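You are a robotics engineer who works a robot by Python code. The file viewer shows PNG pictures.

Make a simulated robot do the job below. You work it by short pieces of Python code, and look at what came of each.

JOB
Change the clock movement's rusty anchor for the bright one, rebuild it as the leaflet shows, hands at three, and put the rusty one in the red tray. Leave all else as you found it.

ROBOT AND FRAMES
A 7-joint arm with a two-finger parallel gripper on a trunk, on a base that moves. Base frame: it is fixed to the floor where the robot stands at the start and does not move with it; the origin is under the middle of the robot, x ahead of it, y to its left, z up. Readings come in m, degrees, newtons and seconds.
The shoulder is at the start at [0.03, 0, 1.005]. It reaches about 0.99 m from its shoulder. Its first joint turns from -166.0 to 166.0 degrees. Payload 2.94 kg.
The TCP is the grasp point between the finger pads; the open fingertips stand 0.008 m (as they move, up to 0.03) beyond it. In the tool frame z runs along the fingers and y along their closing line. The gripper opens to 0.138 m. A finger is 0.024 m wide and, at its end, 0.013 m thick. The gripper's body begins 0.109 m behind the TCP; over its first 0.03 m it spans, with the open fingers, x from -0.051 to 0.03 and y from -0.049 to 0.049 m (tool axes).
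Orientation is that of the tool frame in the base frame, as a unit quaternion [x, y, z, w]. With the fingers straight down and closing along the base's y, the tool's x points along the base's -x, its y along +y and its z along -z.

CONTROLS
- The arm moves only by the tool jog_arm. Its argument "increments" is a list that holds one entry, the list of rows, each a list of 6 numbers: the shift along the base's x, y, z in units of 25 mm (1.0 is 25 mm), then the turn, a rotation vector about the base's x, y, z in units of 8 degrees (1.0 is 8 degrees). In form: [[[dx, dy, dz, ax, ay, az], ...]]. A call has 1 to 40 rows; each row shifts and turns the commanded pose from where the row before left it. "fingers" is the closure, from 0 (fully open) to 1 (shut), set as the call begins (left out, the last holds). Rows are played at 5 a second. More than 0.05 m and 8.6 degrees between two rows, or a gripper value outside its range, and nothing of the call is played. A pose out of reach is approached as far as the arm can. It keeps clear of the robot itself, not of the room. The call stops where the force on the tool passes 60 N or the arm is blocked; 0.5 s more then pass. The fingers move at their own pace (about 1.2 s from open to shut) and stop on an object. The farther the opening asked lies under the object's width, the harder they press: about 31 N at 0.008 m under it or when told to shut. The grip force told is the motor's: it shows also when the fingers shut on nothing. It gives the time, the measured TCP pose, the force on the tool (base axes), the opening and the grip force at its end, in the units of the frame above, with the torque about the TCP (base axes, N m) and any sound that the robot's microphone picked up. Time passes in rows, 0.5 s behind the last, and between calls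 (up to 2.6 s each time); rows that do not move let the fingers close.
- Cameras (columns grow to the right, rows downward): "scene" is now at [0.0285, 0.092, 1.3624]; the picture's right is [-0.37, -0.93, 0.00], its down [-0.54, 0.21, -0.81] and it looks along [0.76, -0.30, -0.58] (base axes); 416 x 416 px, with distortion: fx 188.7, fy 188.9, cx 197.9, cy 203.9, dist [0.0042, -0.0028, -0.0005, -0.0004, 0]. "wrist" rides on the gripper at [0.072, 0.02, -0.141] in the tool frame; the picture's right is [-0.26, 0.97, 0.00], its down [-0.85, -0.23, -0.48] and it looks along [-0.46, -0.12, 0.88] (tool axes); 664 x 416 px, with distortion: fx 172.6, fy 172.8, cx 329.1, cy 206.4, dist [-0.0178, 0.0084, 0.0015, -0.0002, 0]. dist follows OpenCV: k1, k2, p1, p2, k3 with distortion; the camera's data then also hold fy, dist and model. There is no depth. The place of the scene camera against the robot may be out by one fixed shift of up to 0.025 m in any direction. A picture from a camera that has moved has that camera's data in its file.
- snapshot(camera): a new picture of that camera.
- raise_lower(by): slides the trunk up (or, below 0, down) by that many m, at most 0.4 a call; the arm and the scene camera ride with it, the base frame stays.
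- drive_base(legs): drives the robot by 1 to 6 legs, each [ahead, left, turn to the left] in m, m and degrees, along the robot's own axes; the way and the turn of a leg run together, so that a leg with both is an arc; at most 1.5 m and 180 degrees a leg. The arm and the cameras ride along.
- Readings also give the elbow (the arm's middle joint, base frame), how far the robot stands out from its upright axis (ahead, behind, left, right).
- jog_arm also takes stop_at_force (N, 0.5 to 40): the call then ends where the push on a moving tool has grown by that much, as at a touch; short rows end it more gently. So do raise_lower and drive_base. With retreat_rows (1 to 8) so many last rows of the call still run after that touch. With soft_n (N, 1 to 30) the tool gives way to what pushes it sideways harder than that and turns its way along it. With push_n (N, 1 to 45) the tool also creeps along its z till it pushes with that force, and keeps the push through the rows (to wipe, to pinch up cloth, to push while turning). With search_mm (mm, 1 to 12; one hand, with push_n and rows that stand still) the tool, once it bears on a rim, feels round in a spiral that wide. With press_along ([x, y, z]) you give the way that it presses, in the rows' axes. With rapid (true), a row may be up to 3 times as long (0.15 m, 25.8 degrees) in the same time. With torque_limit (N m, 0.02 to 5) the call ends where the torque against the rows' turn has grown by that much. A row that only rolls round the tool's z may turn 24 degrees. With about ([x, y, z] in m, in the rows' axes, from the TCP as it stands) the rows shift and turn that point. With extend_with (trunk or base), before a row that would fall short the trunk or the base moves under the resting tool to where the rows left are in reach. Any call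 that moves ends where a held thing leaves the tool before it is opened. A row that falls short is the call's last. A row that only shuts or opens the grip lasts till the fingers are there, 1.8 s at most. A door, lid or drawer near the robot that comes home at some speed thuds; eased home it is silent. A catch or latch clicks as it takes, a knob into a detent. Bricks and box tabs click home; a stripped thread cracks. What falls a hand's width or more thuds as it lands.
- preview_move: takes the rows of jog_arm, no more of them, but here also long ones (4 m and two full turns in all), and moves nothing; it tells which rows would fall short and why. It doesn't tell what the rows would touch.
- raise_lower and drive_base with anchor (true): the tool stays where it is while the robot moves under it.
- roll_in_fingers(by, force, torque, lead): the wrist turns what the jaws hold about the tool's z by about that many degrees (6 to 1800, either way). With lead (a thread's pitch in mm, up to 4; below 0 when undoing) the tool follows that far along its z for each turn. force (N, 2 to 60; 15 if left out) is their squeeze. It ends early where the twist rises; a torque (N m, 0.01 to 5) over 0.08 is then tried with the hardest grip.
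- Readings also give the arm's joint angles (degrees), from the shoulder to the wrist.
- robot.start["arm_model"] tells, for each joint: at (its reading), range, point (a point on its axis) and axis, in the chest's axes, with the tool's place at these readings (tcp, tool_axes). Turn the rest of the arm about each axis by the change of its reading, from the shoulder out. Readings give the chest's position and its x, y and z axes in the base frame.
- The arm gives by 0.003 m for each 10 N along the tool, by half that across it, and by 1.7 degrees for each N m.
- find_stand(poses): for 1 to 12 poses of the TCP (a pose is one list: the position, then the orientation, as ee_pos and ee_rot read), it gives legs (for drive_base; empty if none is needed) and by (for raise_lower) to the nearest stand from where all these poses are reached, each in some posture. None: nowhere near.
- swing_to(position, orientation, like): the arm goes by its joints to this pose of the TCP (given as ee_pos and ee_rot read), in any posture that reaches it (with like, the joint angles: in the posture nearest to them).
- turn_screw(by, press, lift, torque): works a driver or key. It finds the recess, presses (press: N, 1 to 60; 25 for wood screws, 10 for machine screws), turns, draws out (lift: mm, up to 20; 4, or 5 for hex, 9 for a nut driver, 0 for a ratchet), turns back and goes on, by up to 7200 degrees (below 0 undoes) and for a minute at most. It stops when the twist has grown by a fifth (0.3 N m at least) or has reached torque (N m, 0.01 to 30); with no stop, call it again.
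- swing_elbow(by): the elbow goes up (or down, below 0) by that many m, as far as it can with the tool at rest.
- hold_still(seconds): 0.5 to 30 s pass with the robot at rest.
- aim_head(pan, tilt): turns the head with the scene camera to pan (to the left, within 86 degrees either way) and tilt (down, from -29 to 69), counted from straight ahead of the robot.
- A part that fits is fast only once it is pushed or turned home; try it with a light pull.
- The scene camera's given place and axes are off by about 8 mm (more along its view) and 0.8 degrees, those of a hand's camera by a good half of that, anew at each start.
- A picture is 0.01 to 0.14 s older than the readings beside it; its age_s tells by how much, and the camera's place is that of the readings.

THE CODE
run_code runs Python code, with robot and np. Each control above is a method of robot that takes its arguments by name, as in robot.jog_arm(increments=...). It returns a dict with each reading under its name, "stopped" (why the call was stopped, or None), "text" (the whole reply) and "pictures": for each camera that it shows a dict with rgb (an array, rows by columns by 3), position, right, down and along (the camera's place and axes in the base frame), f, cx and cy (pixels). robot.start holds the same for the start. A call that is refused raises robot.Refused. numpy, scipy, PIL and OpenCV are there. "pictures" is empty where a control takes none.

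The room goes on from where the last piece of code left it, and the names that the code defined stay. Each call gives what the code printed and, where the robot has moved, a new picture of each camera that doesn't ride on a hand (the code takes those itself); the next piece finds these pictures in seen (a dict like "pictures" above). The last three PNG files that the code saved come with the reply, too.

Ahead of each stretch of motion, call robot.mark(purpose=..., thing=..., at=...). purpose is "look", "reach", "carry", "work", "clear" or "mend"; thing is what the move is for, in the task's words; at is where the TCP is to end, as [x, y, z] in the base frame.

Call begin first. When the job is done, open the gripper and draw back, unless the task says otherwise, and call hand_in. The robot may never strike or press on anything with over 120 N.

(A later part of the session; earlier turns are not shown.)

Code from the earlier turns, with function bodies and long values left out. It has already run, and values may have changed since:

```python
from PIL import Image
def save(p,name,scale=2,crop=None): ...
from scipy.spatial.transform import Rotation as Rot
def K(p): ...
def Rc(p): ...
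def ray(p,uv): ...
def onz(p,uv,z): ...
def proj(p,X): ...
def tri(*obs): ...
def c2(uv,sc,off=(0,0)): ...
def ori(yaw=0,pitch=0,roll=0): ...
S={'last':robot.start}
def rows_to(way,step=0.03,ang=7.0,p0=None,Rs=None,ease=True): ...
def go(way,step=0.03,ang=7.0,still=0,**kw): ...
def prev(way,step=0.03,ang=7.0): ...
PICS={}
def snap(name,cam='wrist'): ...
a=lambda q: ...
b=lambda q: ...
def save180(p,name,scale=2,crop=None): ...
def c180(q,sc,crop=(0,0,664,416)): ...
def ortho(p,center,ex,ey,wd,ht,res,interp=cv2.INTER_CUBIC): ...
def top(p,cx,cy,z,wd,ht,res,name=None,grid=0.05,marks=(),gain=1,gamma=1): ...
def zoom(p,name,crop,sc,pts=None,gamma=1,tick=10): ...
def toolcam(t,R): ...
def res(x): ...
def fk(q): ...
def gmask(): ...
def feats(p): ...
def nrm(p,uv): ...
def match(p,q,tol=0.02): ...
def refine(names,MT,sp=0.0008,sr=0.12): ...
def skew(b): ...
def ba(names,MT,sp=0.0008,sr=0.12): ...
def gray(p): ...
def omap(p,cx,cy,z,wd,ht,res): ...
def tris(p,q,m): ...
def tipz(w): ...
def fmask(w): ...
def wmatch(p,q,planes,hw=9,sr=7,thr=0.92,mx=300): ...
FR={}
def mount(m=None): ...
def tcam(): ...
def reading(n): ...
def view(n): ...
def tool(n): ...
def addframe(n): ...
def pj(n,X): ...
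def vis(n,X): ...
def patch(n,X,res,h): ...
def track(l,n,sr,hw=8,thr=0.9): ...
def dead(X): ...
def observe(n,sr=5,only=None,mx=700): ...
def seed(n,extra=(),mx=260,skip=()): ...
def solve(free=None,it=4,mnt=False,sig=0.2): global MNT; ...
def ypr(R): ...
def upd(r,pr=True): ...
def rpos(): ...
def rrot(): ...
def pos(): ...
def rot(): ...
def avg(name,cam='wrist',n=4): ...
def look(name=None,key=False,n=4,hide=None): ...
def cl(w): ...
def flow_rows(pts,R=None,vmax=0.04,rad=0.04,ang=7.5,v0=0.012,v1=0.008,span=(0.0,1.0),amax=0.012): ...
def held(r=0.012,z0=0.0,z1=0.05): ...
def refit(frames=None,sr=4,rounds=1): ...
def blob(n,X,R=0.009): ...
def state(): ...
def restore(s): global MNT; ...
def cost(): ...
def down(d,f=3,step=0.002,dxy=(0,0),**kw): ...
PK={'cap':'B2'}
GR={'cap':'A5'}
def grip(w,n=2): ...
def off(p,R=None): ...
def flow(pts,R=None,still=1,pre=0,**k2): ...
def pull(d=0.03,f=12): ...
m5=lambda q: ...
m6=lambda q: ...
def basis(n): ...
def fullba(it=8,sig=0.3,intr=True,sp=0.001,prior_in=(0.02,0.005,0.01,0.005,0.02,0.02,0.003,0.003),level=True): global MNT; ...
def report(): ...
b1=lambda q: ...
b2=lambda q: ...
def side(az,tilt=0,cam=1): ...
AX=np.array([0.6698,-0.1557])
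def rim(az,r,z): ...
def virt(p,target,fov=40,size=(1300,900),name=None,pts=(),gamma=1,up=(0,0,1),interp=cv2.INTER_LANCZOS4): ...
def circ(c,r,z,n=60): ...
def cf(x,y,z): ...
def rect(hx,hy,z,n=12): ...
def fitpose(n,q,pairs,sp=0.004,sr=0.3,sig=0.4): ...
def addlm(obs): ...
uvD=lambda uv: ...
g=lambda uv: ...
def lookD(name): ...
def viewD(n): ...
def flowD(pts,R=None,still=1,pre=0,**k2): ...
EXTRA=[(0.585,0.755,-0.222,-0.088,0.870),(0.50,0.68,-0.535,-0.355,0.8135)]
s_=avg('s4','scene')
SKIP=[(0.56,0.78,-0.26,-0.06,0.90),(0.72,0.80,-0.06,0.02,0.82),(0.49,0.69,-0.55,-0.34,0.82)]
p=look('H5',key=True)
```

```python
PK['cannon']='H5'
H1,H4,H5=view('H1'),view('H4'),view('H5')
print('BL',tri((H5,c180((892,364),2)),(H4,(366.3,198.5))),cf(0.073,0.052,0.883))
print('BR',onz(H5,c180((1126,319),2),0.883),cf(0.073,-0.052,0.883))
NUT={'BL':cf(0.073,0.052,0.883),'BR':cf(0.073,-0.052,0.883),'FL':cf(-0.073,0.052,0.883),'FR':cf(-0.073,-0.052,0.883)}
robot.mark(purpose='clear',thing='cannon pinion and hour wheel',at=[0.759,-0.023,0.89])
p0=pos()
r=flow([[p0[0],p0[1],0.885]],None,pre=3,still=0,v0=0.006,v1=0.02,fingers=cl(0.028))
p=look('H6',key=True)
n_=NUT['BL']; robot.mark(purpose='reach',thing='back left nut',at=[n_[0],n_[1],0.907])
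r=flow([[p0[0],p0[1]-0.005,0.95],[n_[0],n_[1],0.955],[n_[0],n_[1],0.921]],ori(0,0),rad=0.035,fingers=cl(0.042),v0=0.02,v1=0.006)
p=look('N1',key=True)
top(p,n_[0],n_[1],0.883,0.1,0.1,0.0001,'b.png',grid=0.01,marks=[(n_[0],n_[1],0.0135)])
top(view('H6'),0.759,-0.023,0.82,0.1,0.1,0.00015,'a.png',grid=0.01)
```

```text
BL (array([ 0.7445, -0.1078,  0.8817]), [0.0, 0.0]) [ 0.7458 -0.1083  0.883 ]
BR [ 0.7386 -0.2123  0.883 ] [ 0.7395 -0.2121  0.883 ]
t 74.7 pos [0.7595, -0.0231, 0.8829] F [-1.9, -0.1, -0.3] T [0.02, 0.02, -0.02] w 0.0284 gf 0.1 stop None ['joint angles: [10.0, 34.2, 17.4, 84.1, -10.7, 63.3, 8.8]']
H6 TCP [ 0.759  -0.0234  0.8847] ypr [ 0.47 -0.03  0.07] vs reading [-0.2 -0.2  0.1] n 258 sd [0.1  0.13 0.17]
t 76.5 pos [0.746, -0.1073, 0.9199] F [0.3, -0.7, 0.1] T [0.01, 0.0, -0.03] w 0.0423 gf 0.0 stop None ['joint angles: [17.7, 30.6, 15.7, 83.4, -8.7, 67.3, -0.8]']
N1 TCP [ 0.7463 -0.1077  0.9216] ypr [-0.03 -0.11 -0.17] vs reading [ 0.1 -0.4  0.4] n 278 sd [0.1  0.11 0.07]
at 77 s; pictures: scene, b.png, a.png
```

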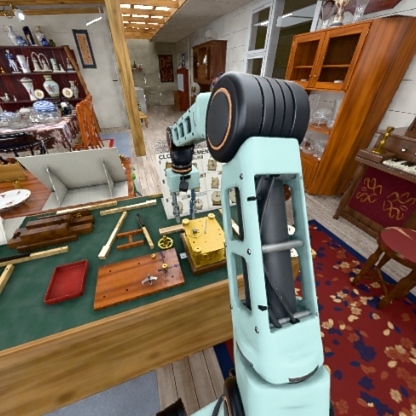

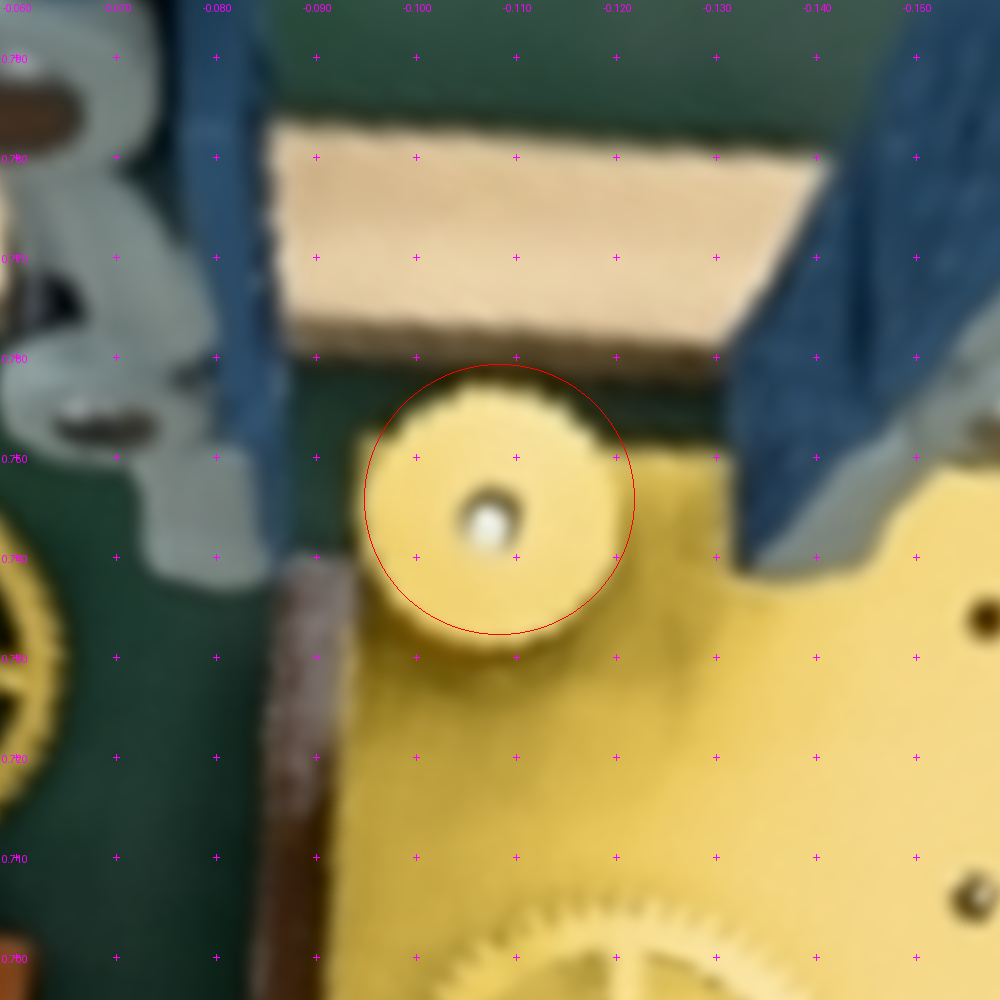

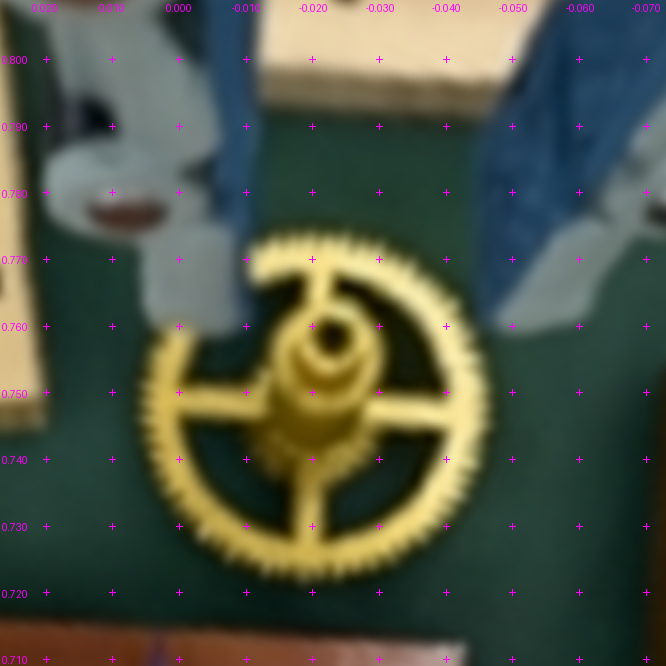

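```python
NUT['BL']=np.array([0.7446,-0.1077,0.8817]); n_=NUT['BL']
r=flow([[n_[0],n_[1],0.907]],ori(0,0),v0=0.008,v1=0.004,still=0)
r=upd(robot.jog_arm(increments=[[[0.]*6]*4],fingers=cl(0.014)))
p=look('N2'); GR['BL']='N2'
robot.mark(purpose='work',thing='back left nut',at=[n_[0],n_[1],0.925])
r=upd(robot.jog_arm(increments=[[[0,0,0.05,0,0,0]]*4+[[0,0,0.16,0,0,0]]*3],stop_at_force=7))
p=look('N3')
top(p,n_[0],n_[1],0.8817,0.1,0.1,0.00012,'b.png',grid=0.01,marks=[(n_[0],n_[1],0.013)])
```

```text
t 77.6 pos [0.7449, -0.1067, 0.9069] F [0.5, 0.8, 0.3] T [0.0, 0.01, 0.02] w 0.0423 gf 0.0 stop None ['joint angles: [17.6, 30.9, 15.5, 85.3, -8.9, 65.0, -0.5]']
t 78.9 pos [0.7449, -0.1071, 0.9068] F [-0.1, -0.5, -0.2] T [-0.01, 0.01, -0.02] w 0.0263 gf 31.1 stop None ['mean force: [-0.18, -0.75, 0.0]', 'joint angles: [18.0, 30.8, 15.6, 85.5, -8.4, 64.8, -0.9]']
N2 TCP [ 0.7441 -0.1072  0.9067] ypr [-0.09  0.13  0.25] vs reading [ 0.4 -0.6 -0.3] n 349 sd [0.08 0.07 0.06]
t 80.3 pos [0.7449, -0.1071, 0.9068] F [-1.1, -1.1, 0.1] T [-0.01, 0.01, 0.02] w 0.0263 gf 30.7 stop stopped in row 5: the force on the tool changed by as much as was asked; the commanded pose now lies on the row's line, as far along as the tool got ['joint angles: [18.0, 30.8, 15.6, 85.4, -8.4, 64.8, -1.0]', "stopped in row 5: the force on the tool changed by as much as was asked; the commanded pose now lies on the row's line, as far along as the tool got"]
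N3 TCP [ 0.7441 -0.1072  0.9067] ypr [-0.06  0.11  0.27] vs reading [ 0.4 -0.6 -0.3] n 350 sd [0.07 0.06 0.04]
at 80 s; pictures: scene, b.png
```

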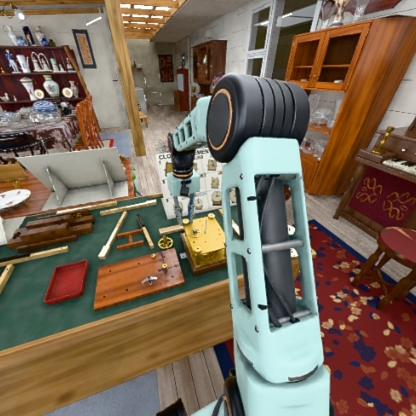

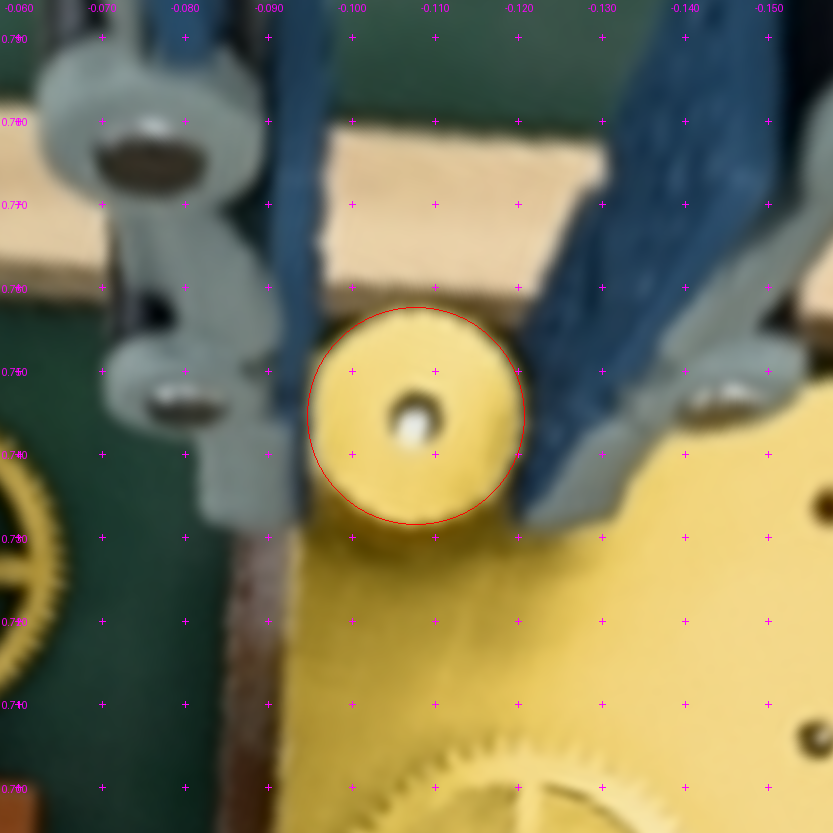

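```python
print(S['last']['text'])
robot.mark(purpose='work',thing='back left nut',at=[n_[0],n_[1],0.91])
r=robot.roll_in_fingers(by=-360,lead=-1.0,torque=0.6,force=25); upd(r); print(r['text'])
p=look('N4')
top(p,n_[0],n_[1],0.8817,0.1,0.1,0.00012,'b.png',grid=0.01,marks=[(n_[0],n_[1],0.013)])
```

```text
time: 80.3
ee_pos: [0.7449, -0.1071, 0.9068]
ee_rot: [0.0, 1.0, 0.003, 0.001]
contact_force: [-1.1, -1.1, 0.1]
torque: [-0.01, 0.01, 0.02]
grip_width: 0.0263
finger_force: 30.7
joint angles: [18.0, 30.8, 15.6, 85.4, -8.4, 64.8, -1.0]
elbow: [0.4107, -0.0984, 1.2956]
joints allow a turn about the tool's z of: [220.0, -200.0]
trunk travel left (down, up): [-0.224, 0.229]
robot x, y, heading: [0.175, -0.0385, 0.0]
stands out: [0.618, 0.283, 0.283, 0.283]
chest position: [0.1766, -0.0402, 1.0041]
chest axes: [[1.0, -0.0016, 0.0], [0.0016, 1.0, 0.0], [0.0, 0.0, 1.0]]
head pan, tilt: [-21.6, 35.4]
stopped in row 5: the force on the tool changed by as much as was asked; the commanded pose now lies on the row's line, as far along as the tool got
t 101.8 pos [0.742, -0.106, 0.9077] F [0.7, 0.0, -0.6] T [0.01, 0.01, 0.0] w 0.0389 gf 0.1 stop None ['mean force: [0.03, 0.13, 0.2]', 'joint angles: [38.6, 37.7, 47.8, 85.9, -29.0, 69.2, -166.2]', 'fingers rolled: -360.0', 'strokes: 3']
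time: 101.8
ee_pos: [0.742, -0.106, 0.9077]
ee_rot: [1.0, -0.001, 0.002, 0.0]
contact_force: [0.7, 0.0, -0.6]
mean force: [0.03, 0.13, 0.2]
torque: [0.01, 0.01, 0.0]
grip_width: 0.0389
finger_force: 0.1
joint angles: [38.6, 37.7, 47.8, 85.9, -29.0, 69.2, -166.2]
elbow: [0.4085, -0.1689, 1.2761]
trunk travel left (down, up): [-0.224, 0.229]
robot x, y, heading: [0.175, -0.0385, 0.0]
stands out: [0.662, 0.283, 0.283, 0.283]
chest position: [0.1766, -0.0402, 1.004]
chest axes: [[1.0, -0.0016, 0.0], [0.0016, 1.0, 0.0], [0.0, 0.0, 1.0]]
head pan, tilt: [-21.6, 35.4]
fingers rolled: -360.0
strokes: 3
N4 TCP [ 0.7454 -0.1085  0.9074] ypr [179.73   0.1   -0.05] vs reading [ 2.7 -2.7 -1. ] n 181 sd [0.21 0.17 0.09]
at 102 s; pictures: scene, b.png
```

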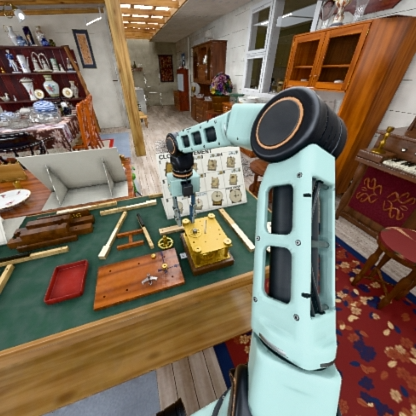

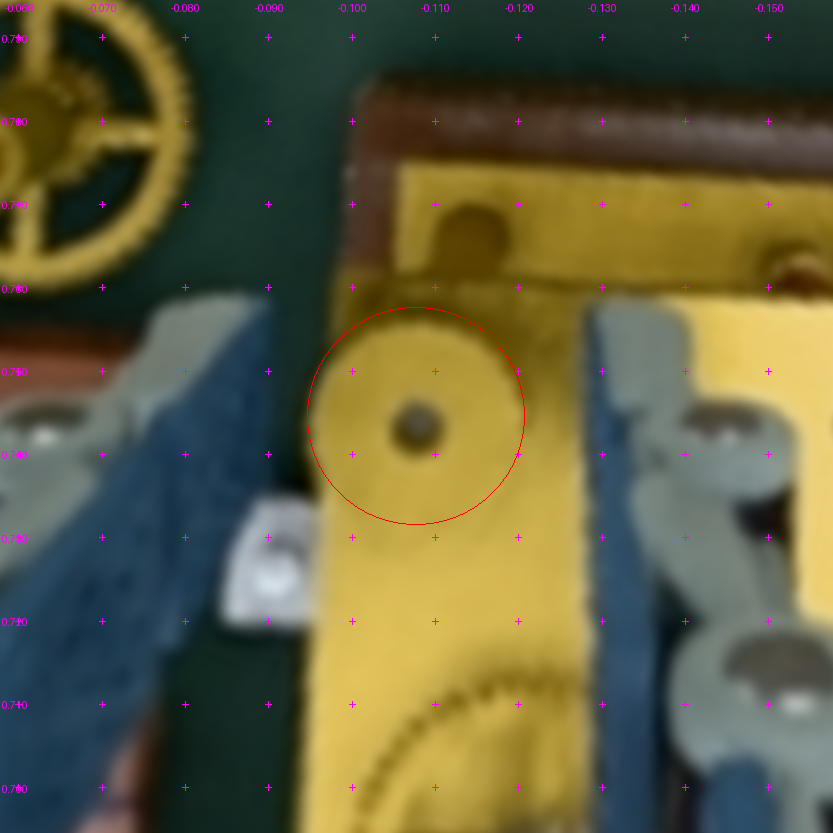

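```python
seed('N4',extra=EXTRA,skip=SKIP)
refit(['H1','H2','H4','H5','H6','N1','N2','N4'],rounds=2); report()
for n in ['N2','N4']: print(n,tool(n)[0],np.round((tool(n)[0]-FR[n]['t0'])*1e3,1),np.round(Rot.from_matrix(tool(n)[1]@FR[n]['R0'].T).as_rotvec(degrees=True),2))
I1=top(view('N2'),n_[0],n_[1],0.8817,0.06,0.06,0.0001,None,grid=0.01,marks=[(n_[0],n_[1],0.013)])
I2=top(view('N4'),n_[0],n_[1],0.8817,0.06,0.06,0.0001,None,grid=0.01,marks=[(n_[0],n_[1],0.013)])
def pair(ims,name):
    W=Image.new('RGB',(sum(i.width for i in ims),max(i.height for i in ims))); x=0
    for i in ims: W.paste(i,(x,0)); x+=i.width
    W.save(name)
pair([I1,I2],'a.png'); save(PICS['N4'],'b.png',2)
```

```text
refit (0.06066359198595107, 12665) mount [-0.58  1.39 -1.92] [ 0.   -0.05  0.38] sd [0.32 0.28 0.54]
holes [0.7892 0.7891 0.7893 0.7891 0.7894 0.7892]
dial 0.8998559862839839 [ 0.1609 -0.0054]
{'w0': (0.1, 0.4, 0.0), 'w1': (0.2, 0.7, 1.0), 'A1': (-0.6, 0.9, -0.7), 'A2': (0.3, 0.5, 0.9), 'A5': (-0.2, -0.1, -0.6), 'B1': (0.1, 0.2, -0.2), 'B2': (-0.5, 0.5, -0.3), 'M2': (0.0, -0.8, -0.9), 'M4': (-1.0, -0.1, 0.5), 'M5': (-0.2, 0.0, -0.5), 'M6': (0.4, 0.0, -1.8)}
N2 [ 0.7439 -0.1069  0.9067] [ 0.2 -0.2 -0.3] [-0.02  0.01 -0.03]
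N4 [ 0.7446 -0.1077  0.9073] [ 1.9 -1.9 -1.1] [-0.    0.04 -0.07]
at 102 s; pictures: a.png, b.png
```

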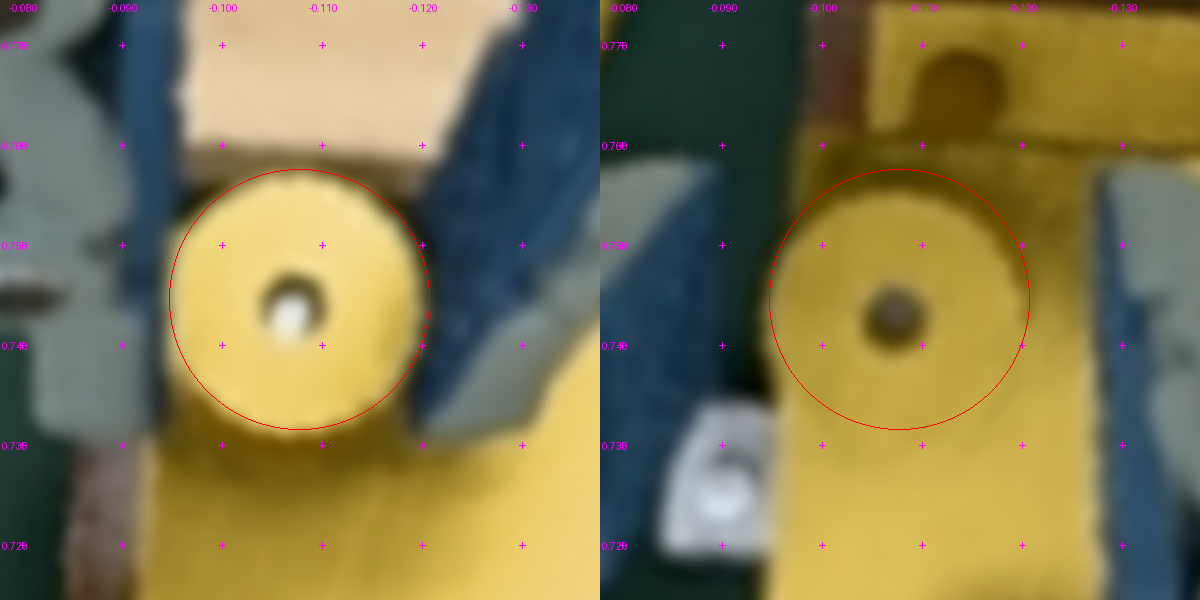

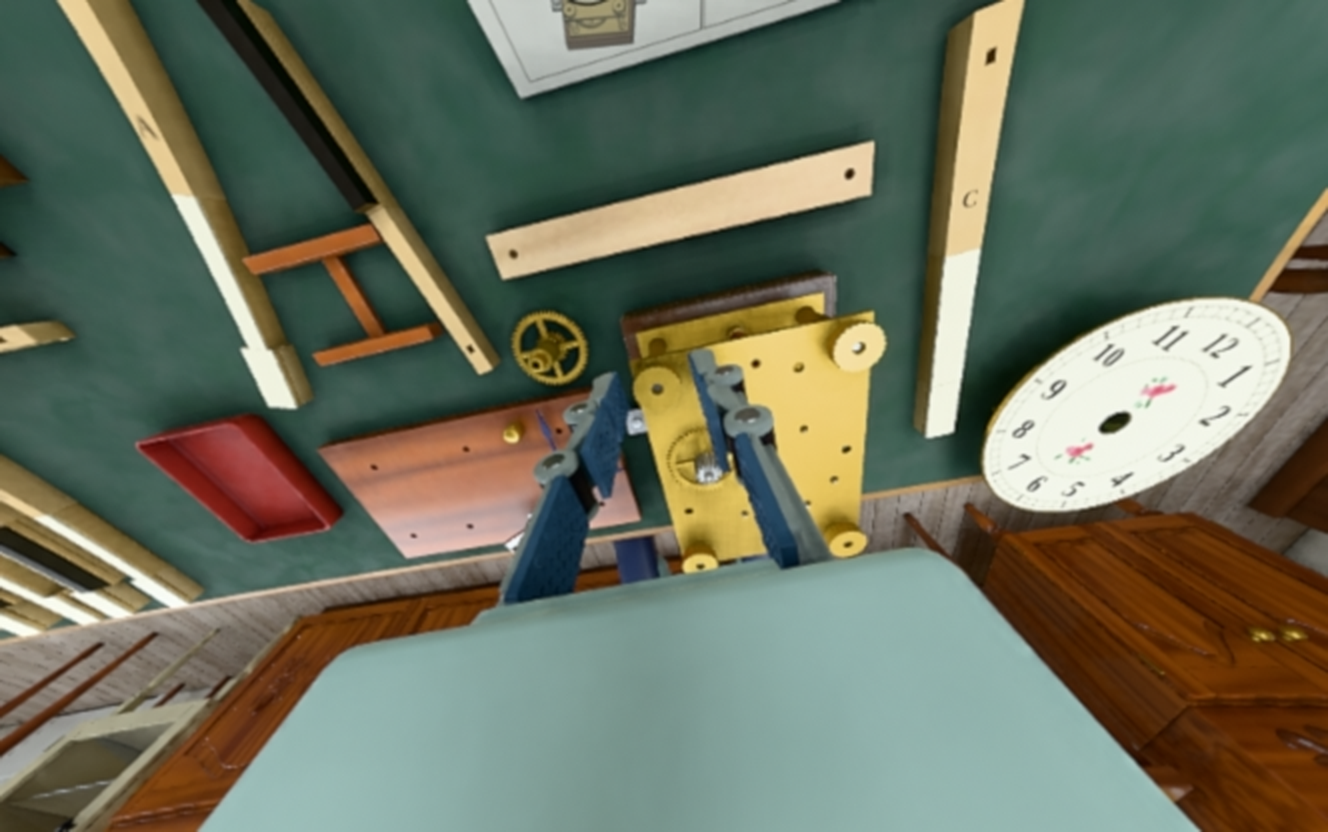

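```python
r=robot.roll_in_fingers(by=-1440,lead=-1.25,force=20); upd(r)
p=look('N5')
top(p,n_[0],n_[1],0.8817,0.1,0.1,0.00012,'b.png',grid=0.01,marks=[(n_[0],n_[1],0.013)])
```

```text
t 167.1 pos [0.7423, -0.1078, 0.91] F [0.6, 0.5, -0.3] T [0.02, -0.01, 0.03] w 0.0389 gf 0.0 stop None ['mean force: [-0.18, -0.04, 0.02]', 'joint angles: [33.6, 35.1, 39.1, 85.1, -22.3, 68.2, -171.8]', 'fingers rolled: -900.0', 'strokes: 6']
N5 TCP [ 0.7447 -0.1082  0.9098] ypr [-179.47   -0.27    0.61] vs reading [ 2.3 -0.4 -0.8] n 319 sd [0.11 0.09 0.05]
at 167 s; pictures: scene, b.png
```

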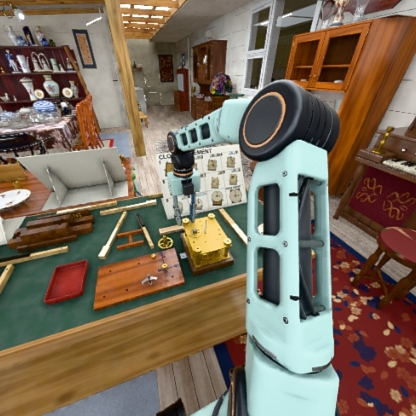

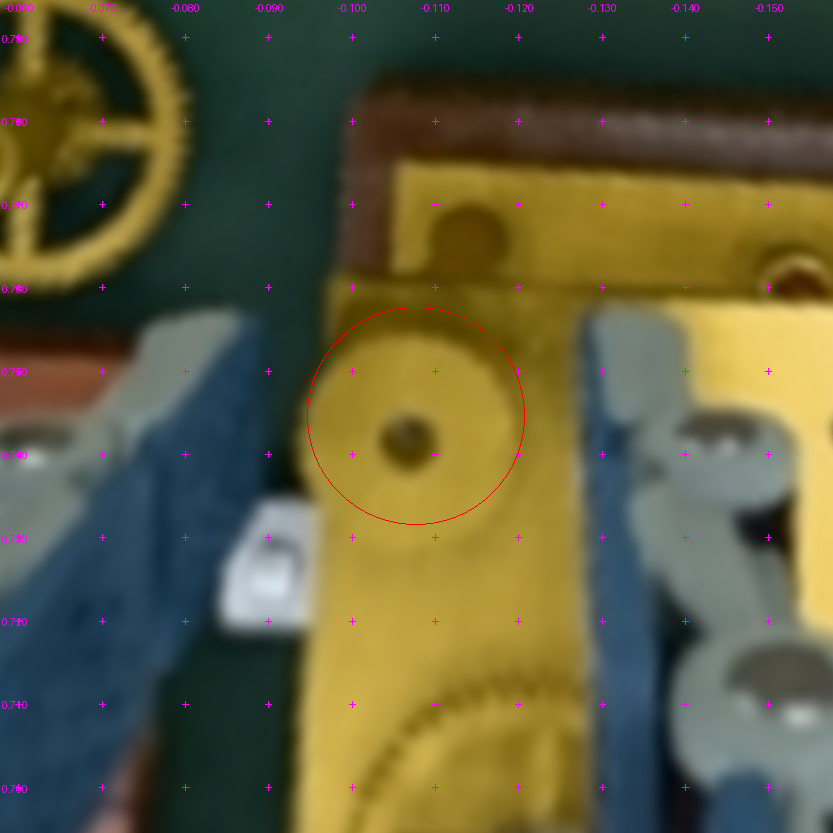

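```python
r=robot.roll_in_fingers(by=-900,lead=-1.25,force=20); upd(r)
p=look('N6')
top(p,n_[0],n_[1],0.8817,0.1,0.1,0.00012,'b.png',grid=0.01,marks=[(n_[0],n_[1],0.013)])
```

```text
t 194.6 pos [0.7417, -0.1068, 0.9165] F [0.0, -0.4, -0.8] T [-0.01, -0.01, 0.0] w 0.026 gf 30.3 stop it has come off its thread and is still held ['joint angles: [32.4, 34.5, 37.8, 84.3, -21.6, 69.2, -172.3]', 'fingers rolled: -360.0', 'strokes: 3', 'stopped: it has come off its thread and is still held']
N6 TCP [ 0.7451 -0.1079  0.9163] ypr [-179.38   -0.45    0.18] vs reading [ 2.2 -1.   0.2] n 320 sd [0.11 0.1  0.06]
at 195 s; pictures: scene, b.png
```

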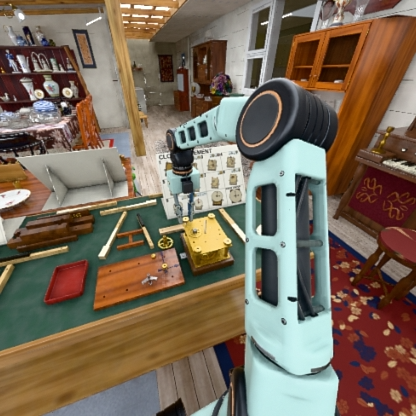

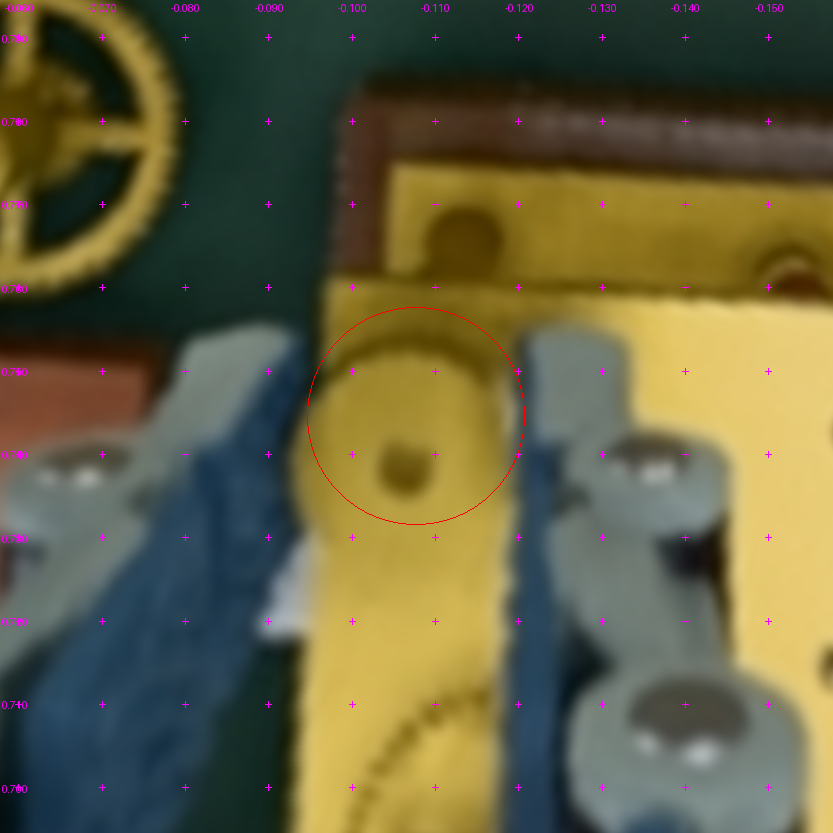

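```python
SPOT={'BL':(0.700,0.136),'BR':(0.703,0.203),'FL':(0.622,0.140),'FR':(0.625,0.205)}
def yawnow():
    return ypr(rot())[0]
def park_nut(k,name):
    s=SPOT[k]; p0=pos()
    robot.mark(purpose='carry',thing=name,at=[s[0],s[1],0.824])
    flow([[p0[0],p0[1],0.965],[s[0],s[1],0.955],[s[0],s[1],0.834]],ori(90),rad=0.045,span=(0.12,0.85),ang=8.3,v0=0.006,v1=0.006,amax=0.008,still=0)
    down(0.018,f=2.5)
    p=look('P'+k,key=True); PK[k]='P'+k
    return p
SKIP=[(0.56,0.78,-0.26,-0.06,0.90),(0.72,0.80,-0.06,0.02,0.82),(0.49,0.69,-0.55,-0.34,0.82),(0.61,0.72,0.115,0.225,0.80)]
p=park_nut('BL','back left nut')
save(p,'a.png',2); top(p,0.70,0.136,0.801,0.1,0.1,0.00012,'b.png',grid=0.01,marks=[(pos()[0],pos()[1],0.013)])
```

```text
t 198.0 pos [0.6999, 0.1358, 0.8335] F [-0.1, 0.0, 0.0] T [0.0, 0.02, -0.01] w 0.026 gf 30.4 stop None ['joint angles: [-3.9, 34.4, 21.8, 94.3, -14.7, 54.3, -59.3]']
t 199.7 pos [0.6997, 0.1365, 0.8266] F [0.4, 0.0, 1.0] T [-0.02, 0.0, 0.01] w 0.026 gf 30.4 stop stopped in row 6: the force on the tool changed by as much as was asked; the commanded pose now lies on the row's line, as far along as the tool got ['joint angles: [-4.1, 35.1, 21.5, 94.5, -15.0, 53.4, -59.1]', "stopped in row 6: the force on the tool changed by as much as was asked; the commanded pose now lies on the row's line, as far along as the tool got"]
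PBL TCP [0.7006 0.1347 0.8258] ypr [90.1  -0.16  0.17] vs reading [ 1.3 -1.4 -1.7] n 111 sd [0.14 0.2  0.13]
at 200 s; pictures: scene, a.png, b.png
```

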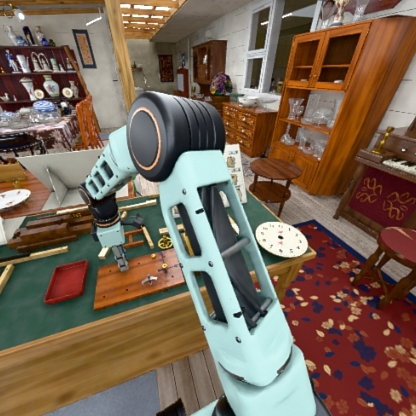

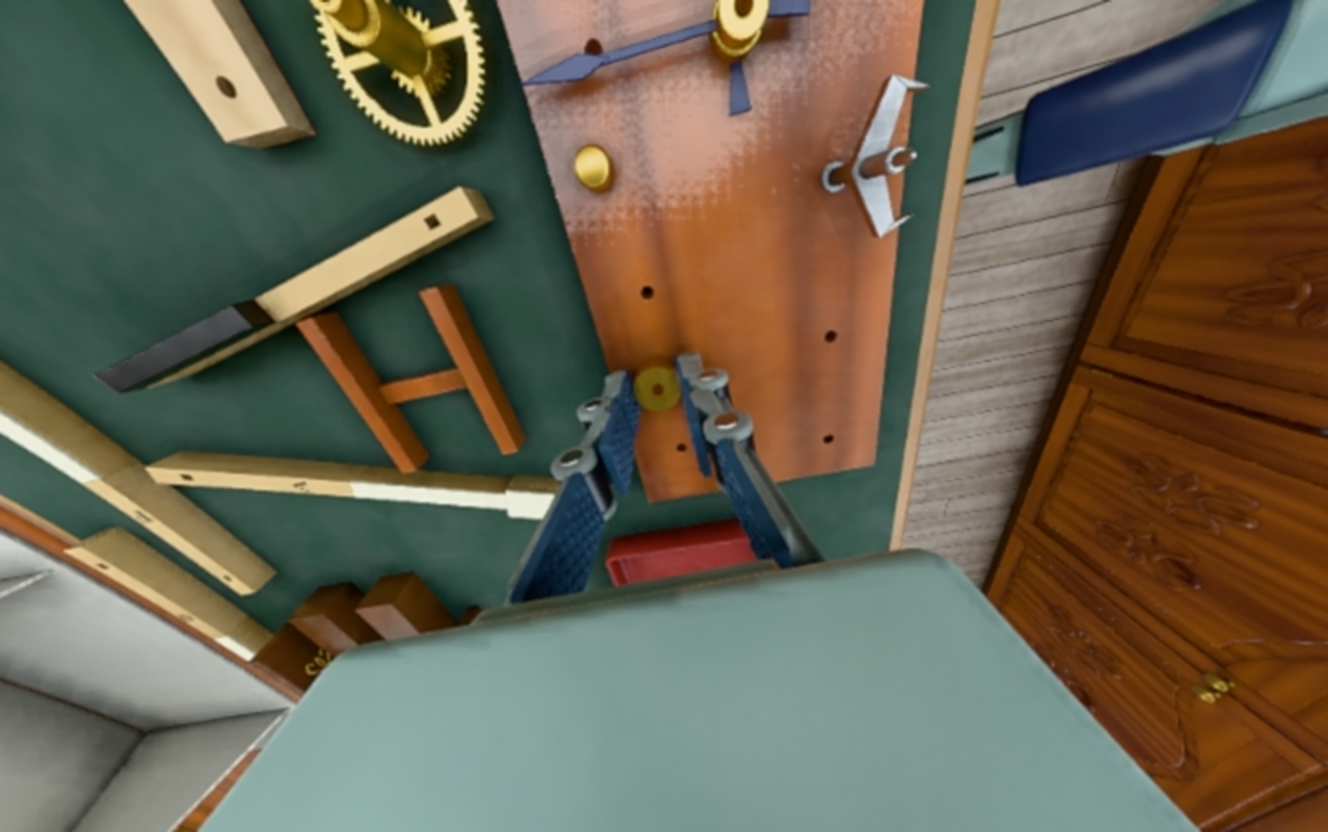

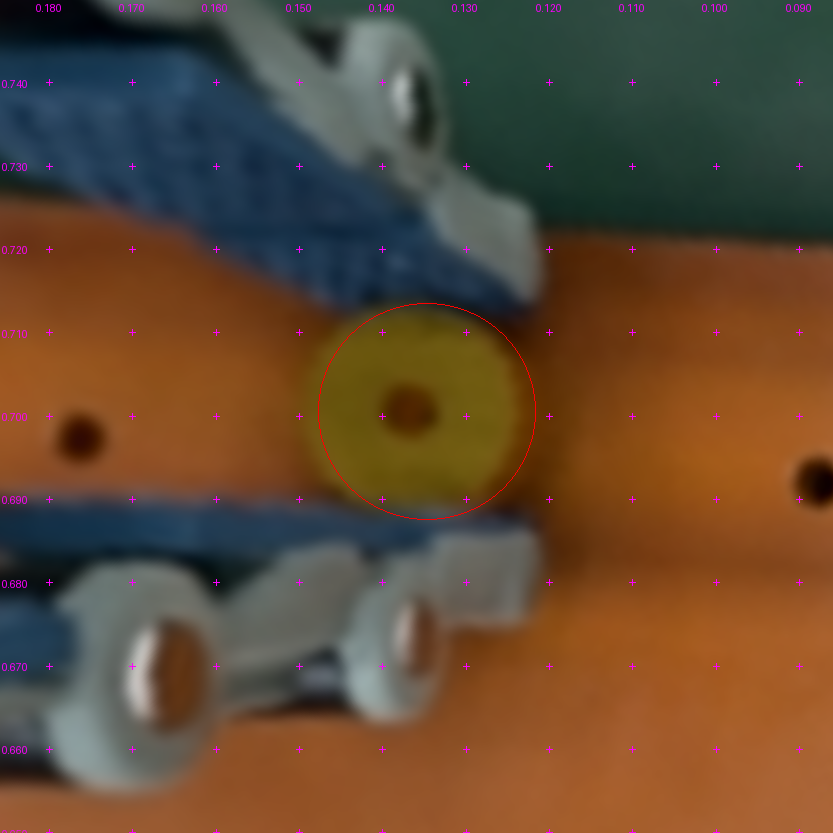

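```python
def to_nut(k,name,prevname,yaw=0,z=0.915):
    n_=NUT[k]; p0=pos()
    robot.mark(purpose='clear',thing=prevname,at=[p0[0],p0[1],0.86])
    flow([[p0[0],p0[1],0.855]],None,pre=2,still=0,v0=0.008,v1=0.02,fingers=cl(0.042))
    robot.mark(purpose='reach',thing=name,at=[n_[0],n_[1],0.907])
    S['est']=(rpos()+off(rpos()),rrot())
    flow([[p0[0],p0[1]-0.02,0.96],[n_[0],n_[1],0.975],[n_[0],n_[1],z]],ori(yaw),rad=0.05,span=(0.05,0.85),ang=8.3,v0=0.02,v1=0.006,still=1)
    p=look('G'+k,key=True)
    return p
def ring(p,c,z,r_in=0.0031,R=0.005):
    """centre of the nut's dark bore on the plane z"""
    n=[k for k in FR if FR[k]['t'] is p['position']][0]
    return blob(n,[c[0],c[1],z],R=0.009)
print(tri((view('H5'),c180((1126,319),2)),(view('N4'),c2((858,347),2))))
NUT['BL']=np.array([0.7439,-0.1071,0.8823]); NUT['BR']=tri((view('H5'),c180((1126,319),2)),(view('N4'),c2((858,347),2)))[0]
p=to_nut('BR','back right nut','back left nut'); n_=NUT['BR']
top(p,n_[0],n_[1],0.8823,0.08,0.08,0.0001,'b.png',grid=0.01,marks=[(n_[0],n_[1],0.013)])
save180(p,'a.png',2)
```

```text
(array([ 0.738 , -0.2108,  0.8831]), [0.1, 0.1])
t 201.4 pos [0.7006, 0.1361, 0.8558] F [-0.4, -0.7, 0.6] T [-0.03, -0.01, 0.0] w 0.0421 gf 0.0 stop None ['joint angles: [-3.5, 32.6, 22.3, 93.1, -13.9, 57.1, -59.9]']
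t 204.7 pos [0.737, -0.2108, 0.9134] F [-1.0, 0.7, 0.2] T [-0.01, -0.03, 0.01] w 0.0421 gf 0.1 stop None ['joint angles: [16.8, 32.1, -1.2, 80.8, 0.3, 67.2, -18.1]']
GBR TCP [ 0.7362 -0.2114  0.9149] ypr [ 0.03 -0.19 -0.29] vs reading [-0.3  0.2  0.1] n 278 sd [0.09 0.1  0.04]
at 205 s; pictures: scene, b.png, a.png
```

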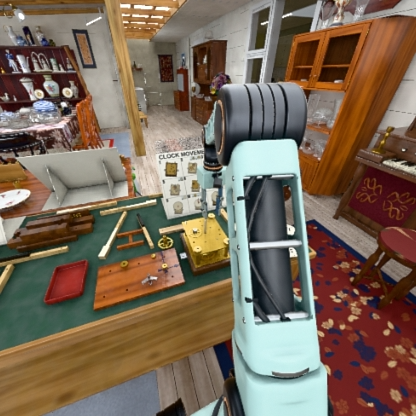

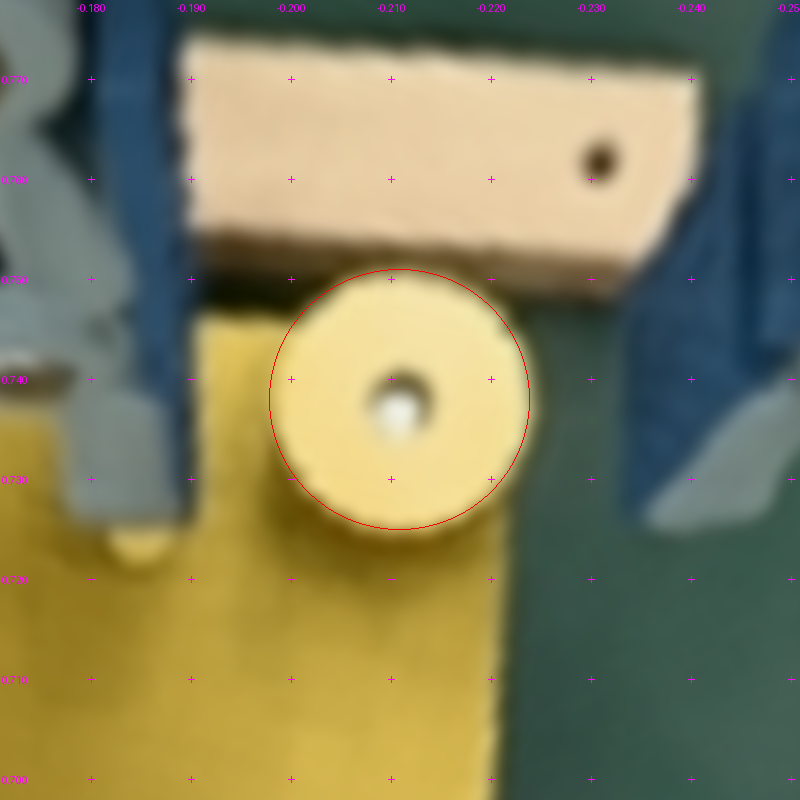

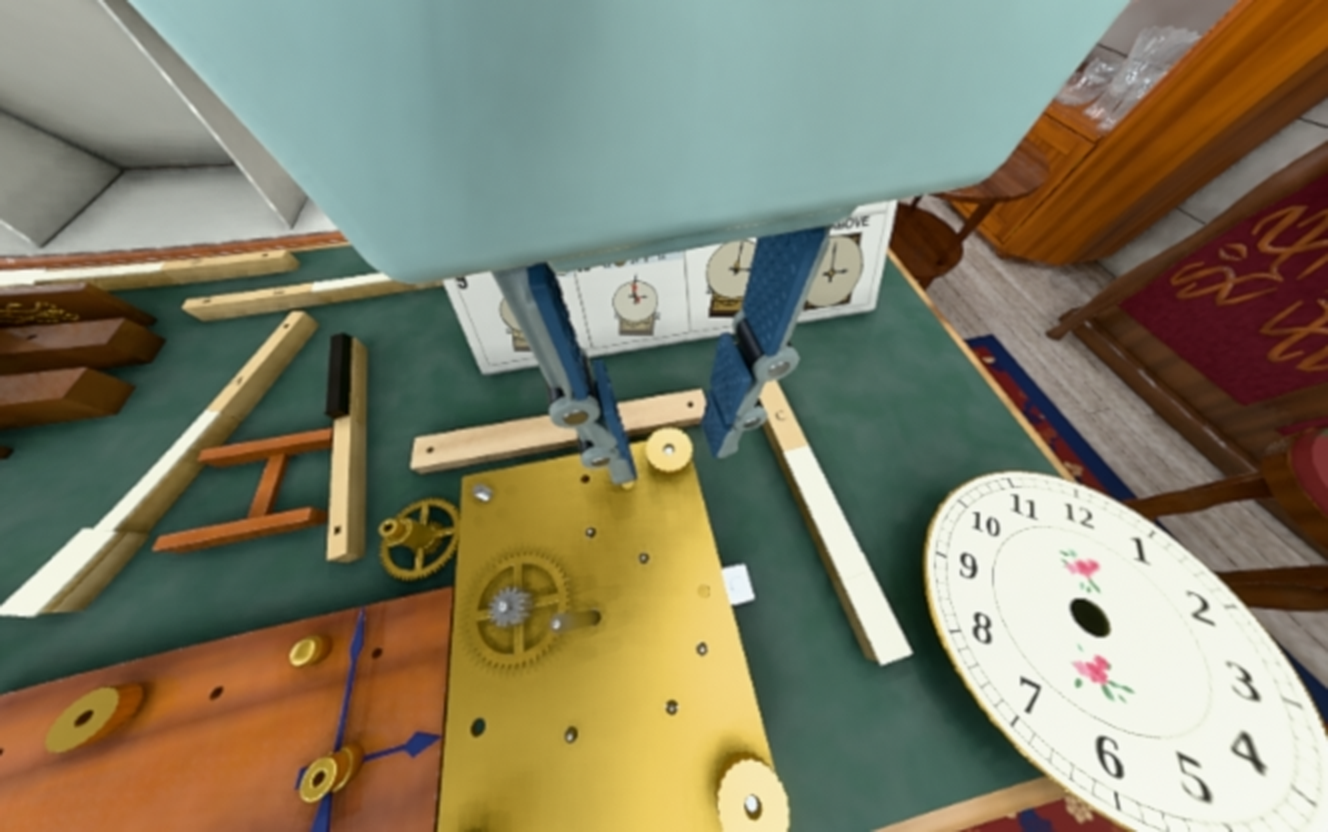

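```python
def undo(k,name):
    n_=NUT[k]
    flow([[n_[0],n_[1],0.907]],None if False else ori(round(yawnow()/10)*10),v0=0.008,v1=0.004,still=0)
    robot.mark(purpose='work',thing=name,at=[n_[0],n_[1],0.916])
    for i in range(3):
        r=upd(robot.roll_in_fingers(by=-1800,lead=-1.25,force=20,**({'torque':0.6} if i==0 else {})))
        if r['stopped']: break
    p=look('U'+k); GR[k]='U'+k
    top(p,n_[0],n_[1],0.8823+pos()[2]-0.907,0.08,0.08,0.00012,'b.png',grid=0.01,marks=[(n_[0],n_[1],0.013)])
    return r
NUT['BR']=np.array([0.7377,-0.2109,0.8823])
r=undo('BR','back right nut')
```

```text
t 205.3 pos [0.7367, -0.2094, 0.9061] F [-0.4, -0.2, -0.4] T [-0.01, 0.0, -0.04] w 0.0421 gf 0.1 stop None ['joint angles: [17.1, 32.5, -1.0, 81.4, 0.8, 66.1, -18.4]']
t 277.1 pos [0.7363, -0.2096, 0.9097] F [-0.2, 0.4, 0.2] T [0.02, 0.01, 0.02] w 0.0388 gf 0.1 stop None ['mean force: [-0.03, 0.07, -0.07]', 'joint angles: [41.5, 37.1, 37.0, 81.0, -22.8, 69.6, -173.1]', 'fingers rolled: -1070.0', 'strokes: 7']
t 316.7 pos [0.736, -0.2108, 0.9148] F [0.3, 0.2, 0.0] T [0.02, 0.01, -0.03] w 0.0259 gf 30.8 stop it has come off its thread and is still held ['joint angles: [42.6, 37.0, 38.9, 80.9, -24.1, 70.2, -172.6]', 'fingers rolled: -540.0', 'strokes: 4', 'stopped: it has come off its thread and is still held']
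UBR TCP [ 0.7389 -0.2119  0.9159] ypr [171.25   0.02  -0.38] vs reading [ 2.5 -0.8  0.5] n 329 sd [0.15 0.12 0.08]
at 317 s; pictures: scene, b.png
```

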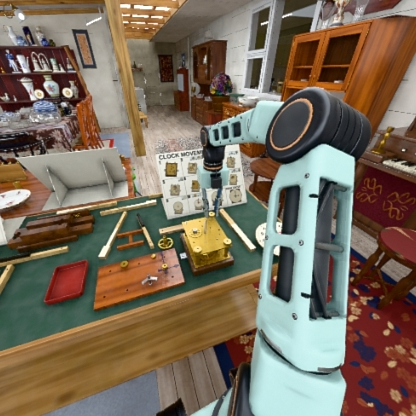

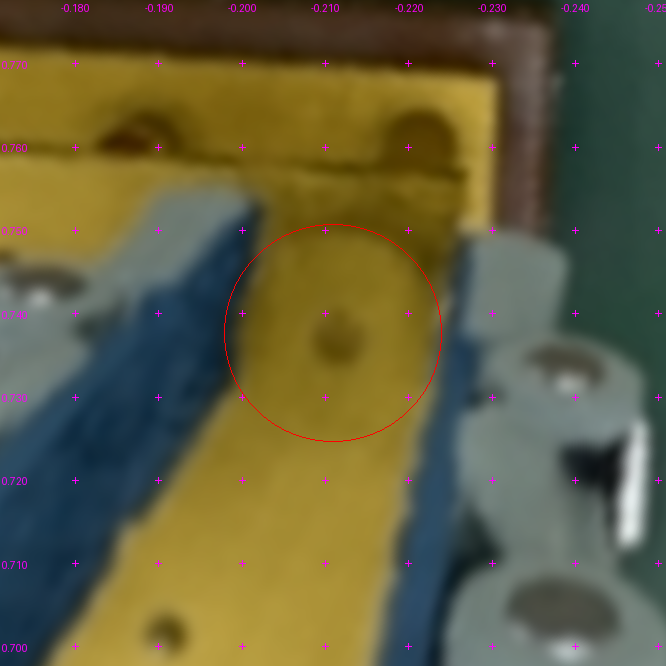

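```python
p=park_nut('BR','back right nut')
top(p,0.70,0.17,0.8015,0.16,0.1,0.00016,'a.png',grid=0.01,marks=[(pos()[0],pos()[1],0.013)])
```

```text
t 320.9 pos [0.7016, 0.2063, 0.8352] F [0.1, -0.1, -1.1] T [-0.01, -0.02, -0.04] w 0.0259 gf 30.7 stop None ['joint angles: [-8.5, 39.3, 26.7, 87.0, -19.5, 58.4, -49.9]']
t 322.8 pos [0.702, 0.2061, 0.8268] F [0.8, 0.2, 0.2] T [0.0, -0.02, 0.02] w 0.0259 gf 31.0 stop stopped in row 7: the force on the tool changed by as much as was asked; the commanded pose now lies on the row's line, as far along as the tool got ['joint angles: [-8.6, 39.9, 26.4, 87.3, -19.7, 57.4, -49.8]', "stopped in row 7: the force on the tool changed by as much as was asked; the commanded pose now lies on the row's line, as far along as the tool got"]
PBR TCP [0.7022 0.2042 0.8272] ypr [90.11 -0.08  0.06] vs reading [ 0.5 -1.3 -0.5] n 159 sd [0.1  0.14 0.1 ]
at 323 s; pictures: scene, a.png
```

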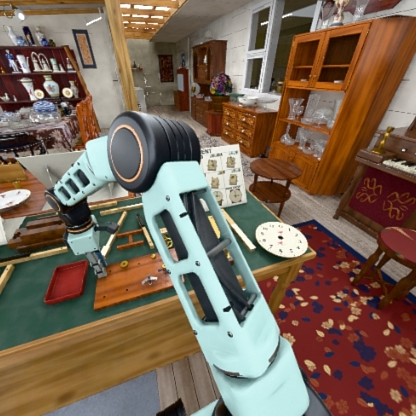

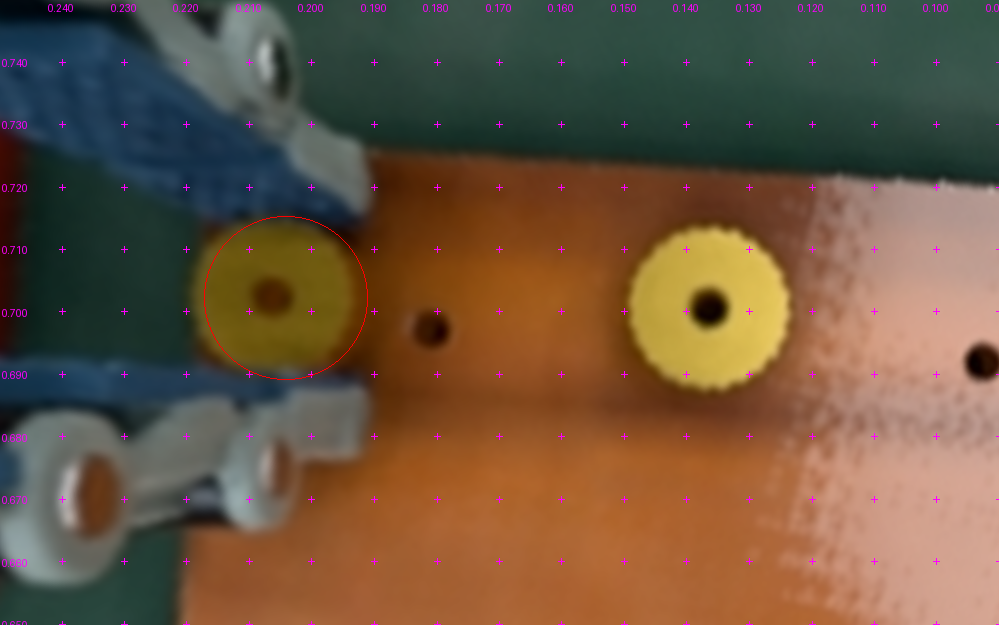

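```python
cen=(NUT['BL']+NUT['BR'])/2; YAW=float(np.degrees(np.arctan2(-(NUT['BL']-NUT['BR'])[0],(NUT['BL']-NUT['BR'])[1]))); print(YAW,cen)
H4=view('H4'); 
NUT['FR']=onz(view('GBR'),c180((752,803),2),0.8815); NUT['FR'][2]=0.8823; print(NUT['FR'],cf(-0.072,-0.052,0.8823))
NUT['FR']=np.array([0.5942,-0.2025,0.8823])
p=to_nut('FR','front right nut','back right nut'); n_=NUT['FR']
top(p,n_[0],n_[1],0.8823,0.08,0.08,0.0001,'b.png',grid=0.01,marks=[(n_[0],n_[1],0.013)])
top(p,0.60,-0.10,0.8823,0.08,0.08,0.0001,'a.png',grid=0.01,marks=[(0.6003,-0.0987,0.013)])
```

```text
-3.418230045784499 [ 0.7408 -0.159   0.8823]
[ 0.5943 -0.2028  0.8823] [ 0.5948 -0.2033  0.8823]
t 324.2 pos [0.7022, 0.2041, 0.8554] F [0.3, -0.5, 0.4] T [0.03, -0.02, -0.03] w 0.0422 gf 0.1 stop None ['joint angles: [-8.1, 37.8, 27.2, 86.1, -18.6, 60.6, -50.7]']
t 327.8 pos [0.5914, -0.2018, 0.9142] F [0.6, 0.5, 0.7] T [0.0, -0.01, 0.02] w 0.0422 gf 0.1 stop None ['joint angles: [23.1, 11.9, 0.8, 111.4, -0.4, 57.1, -22.2]']
GFR TCP [ 0.5919 -0.2017  0.9149] ypr [ 0.04 -0.44 -0.07] vs reading [0.2 0.1 0. ] n 427 sd [0.07 0.08 0.04]
at 328 s; pictures: scene, b.png, a.png
```

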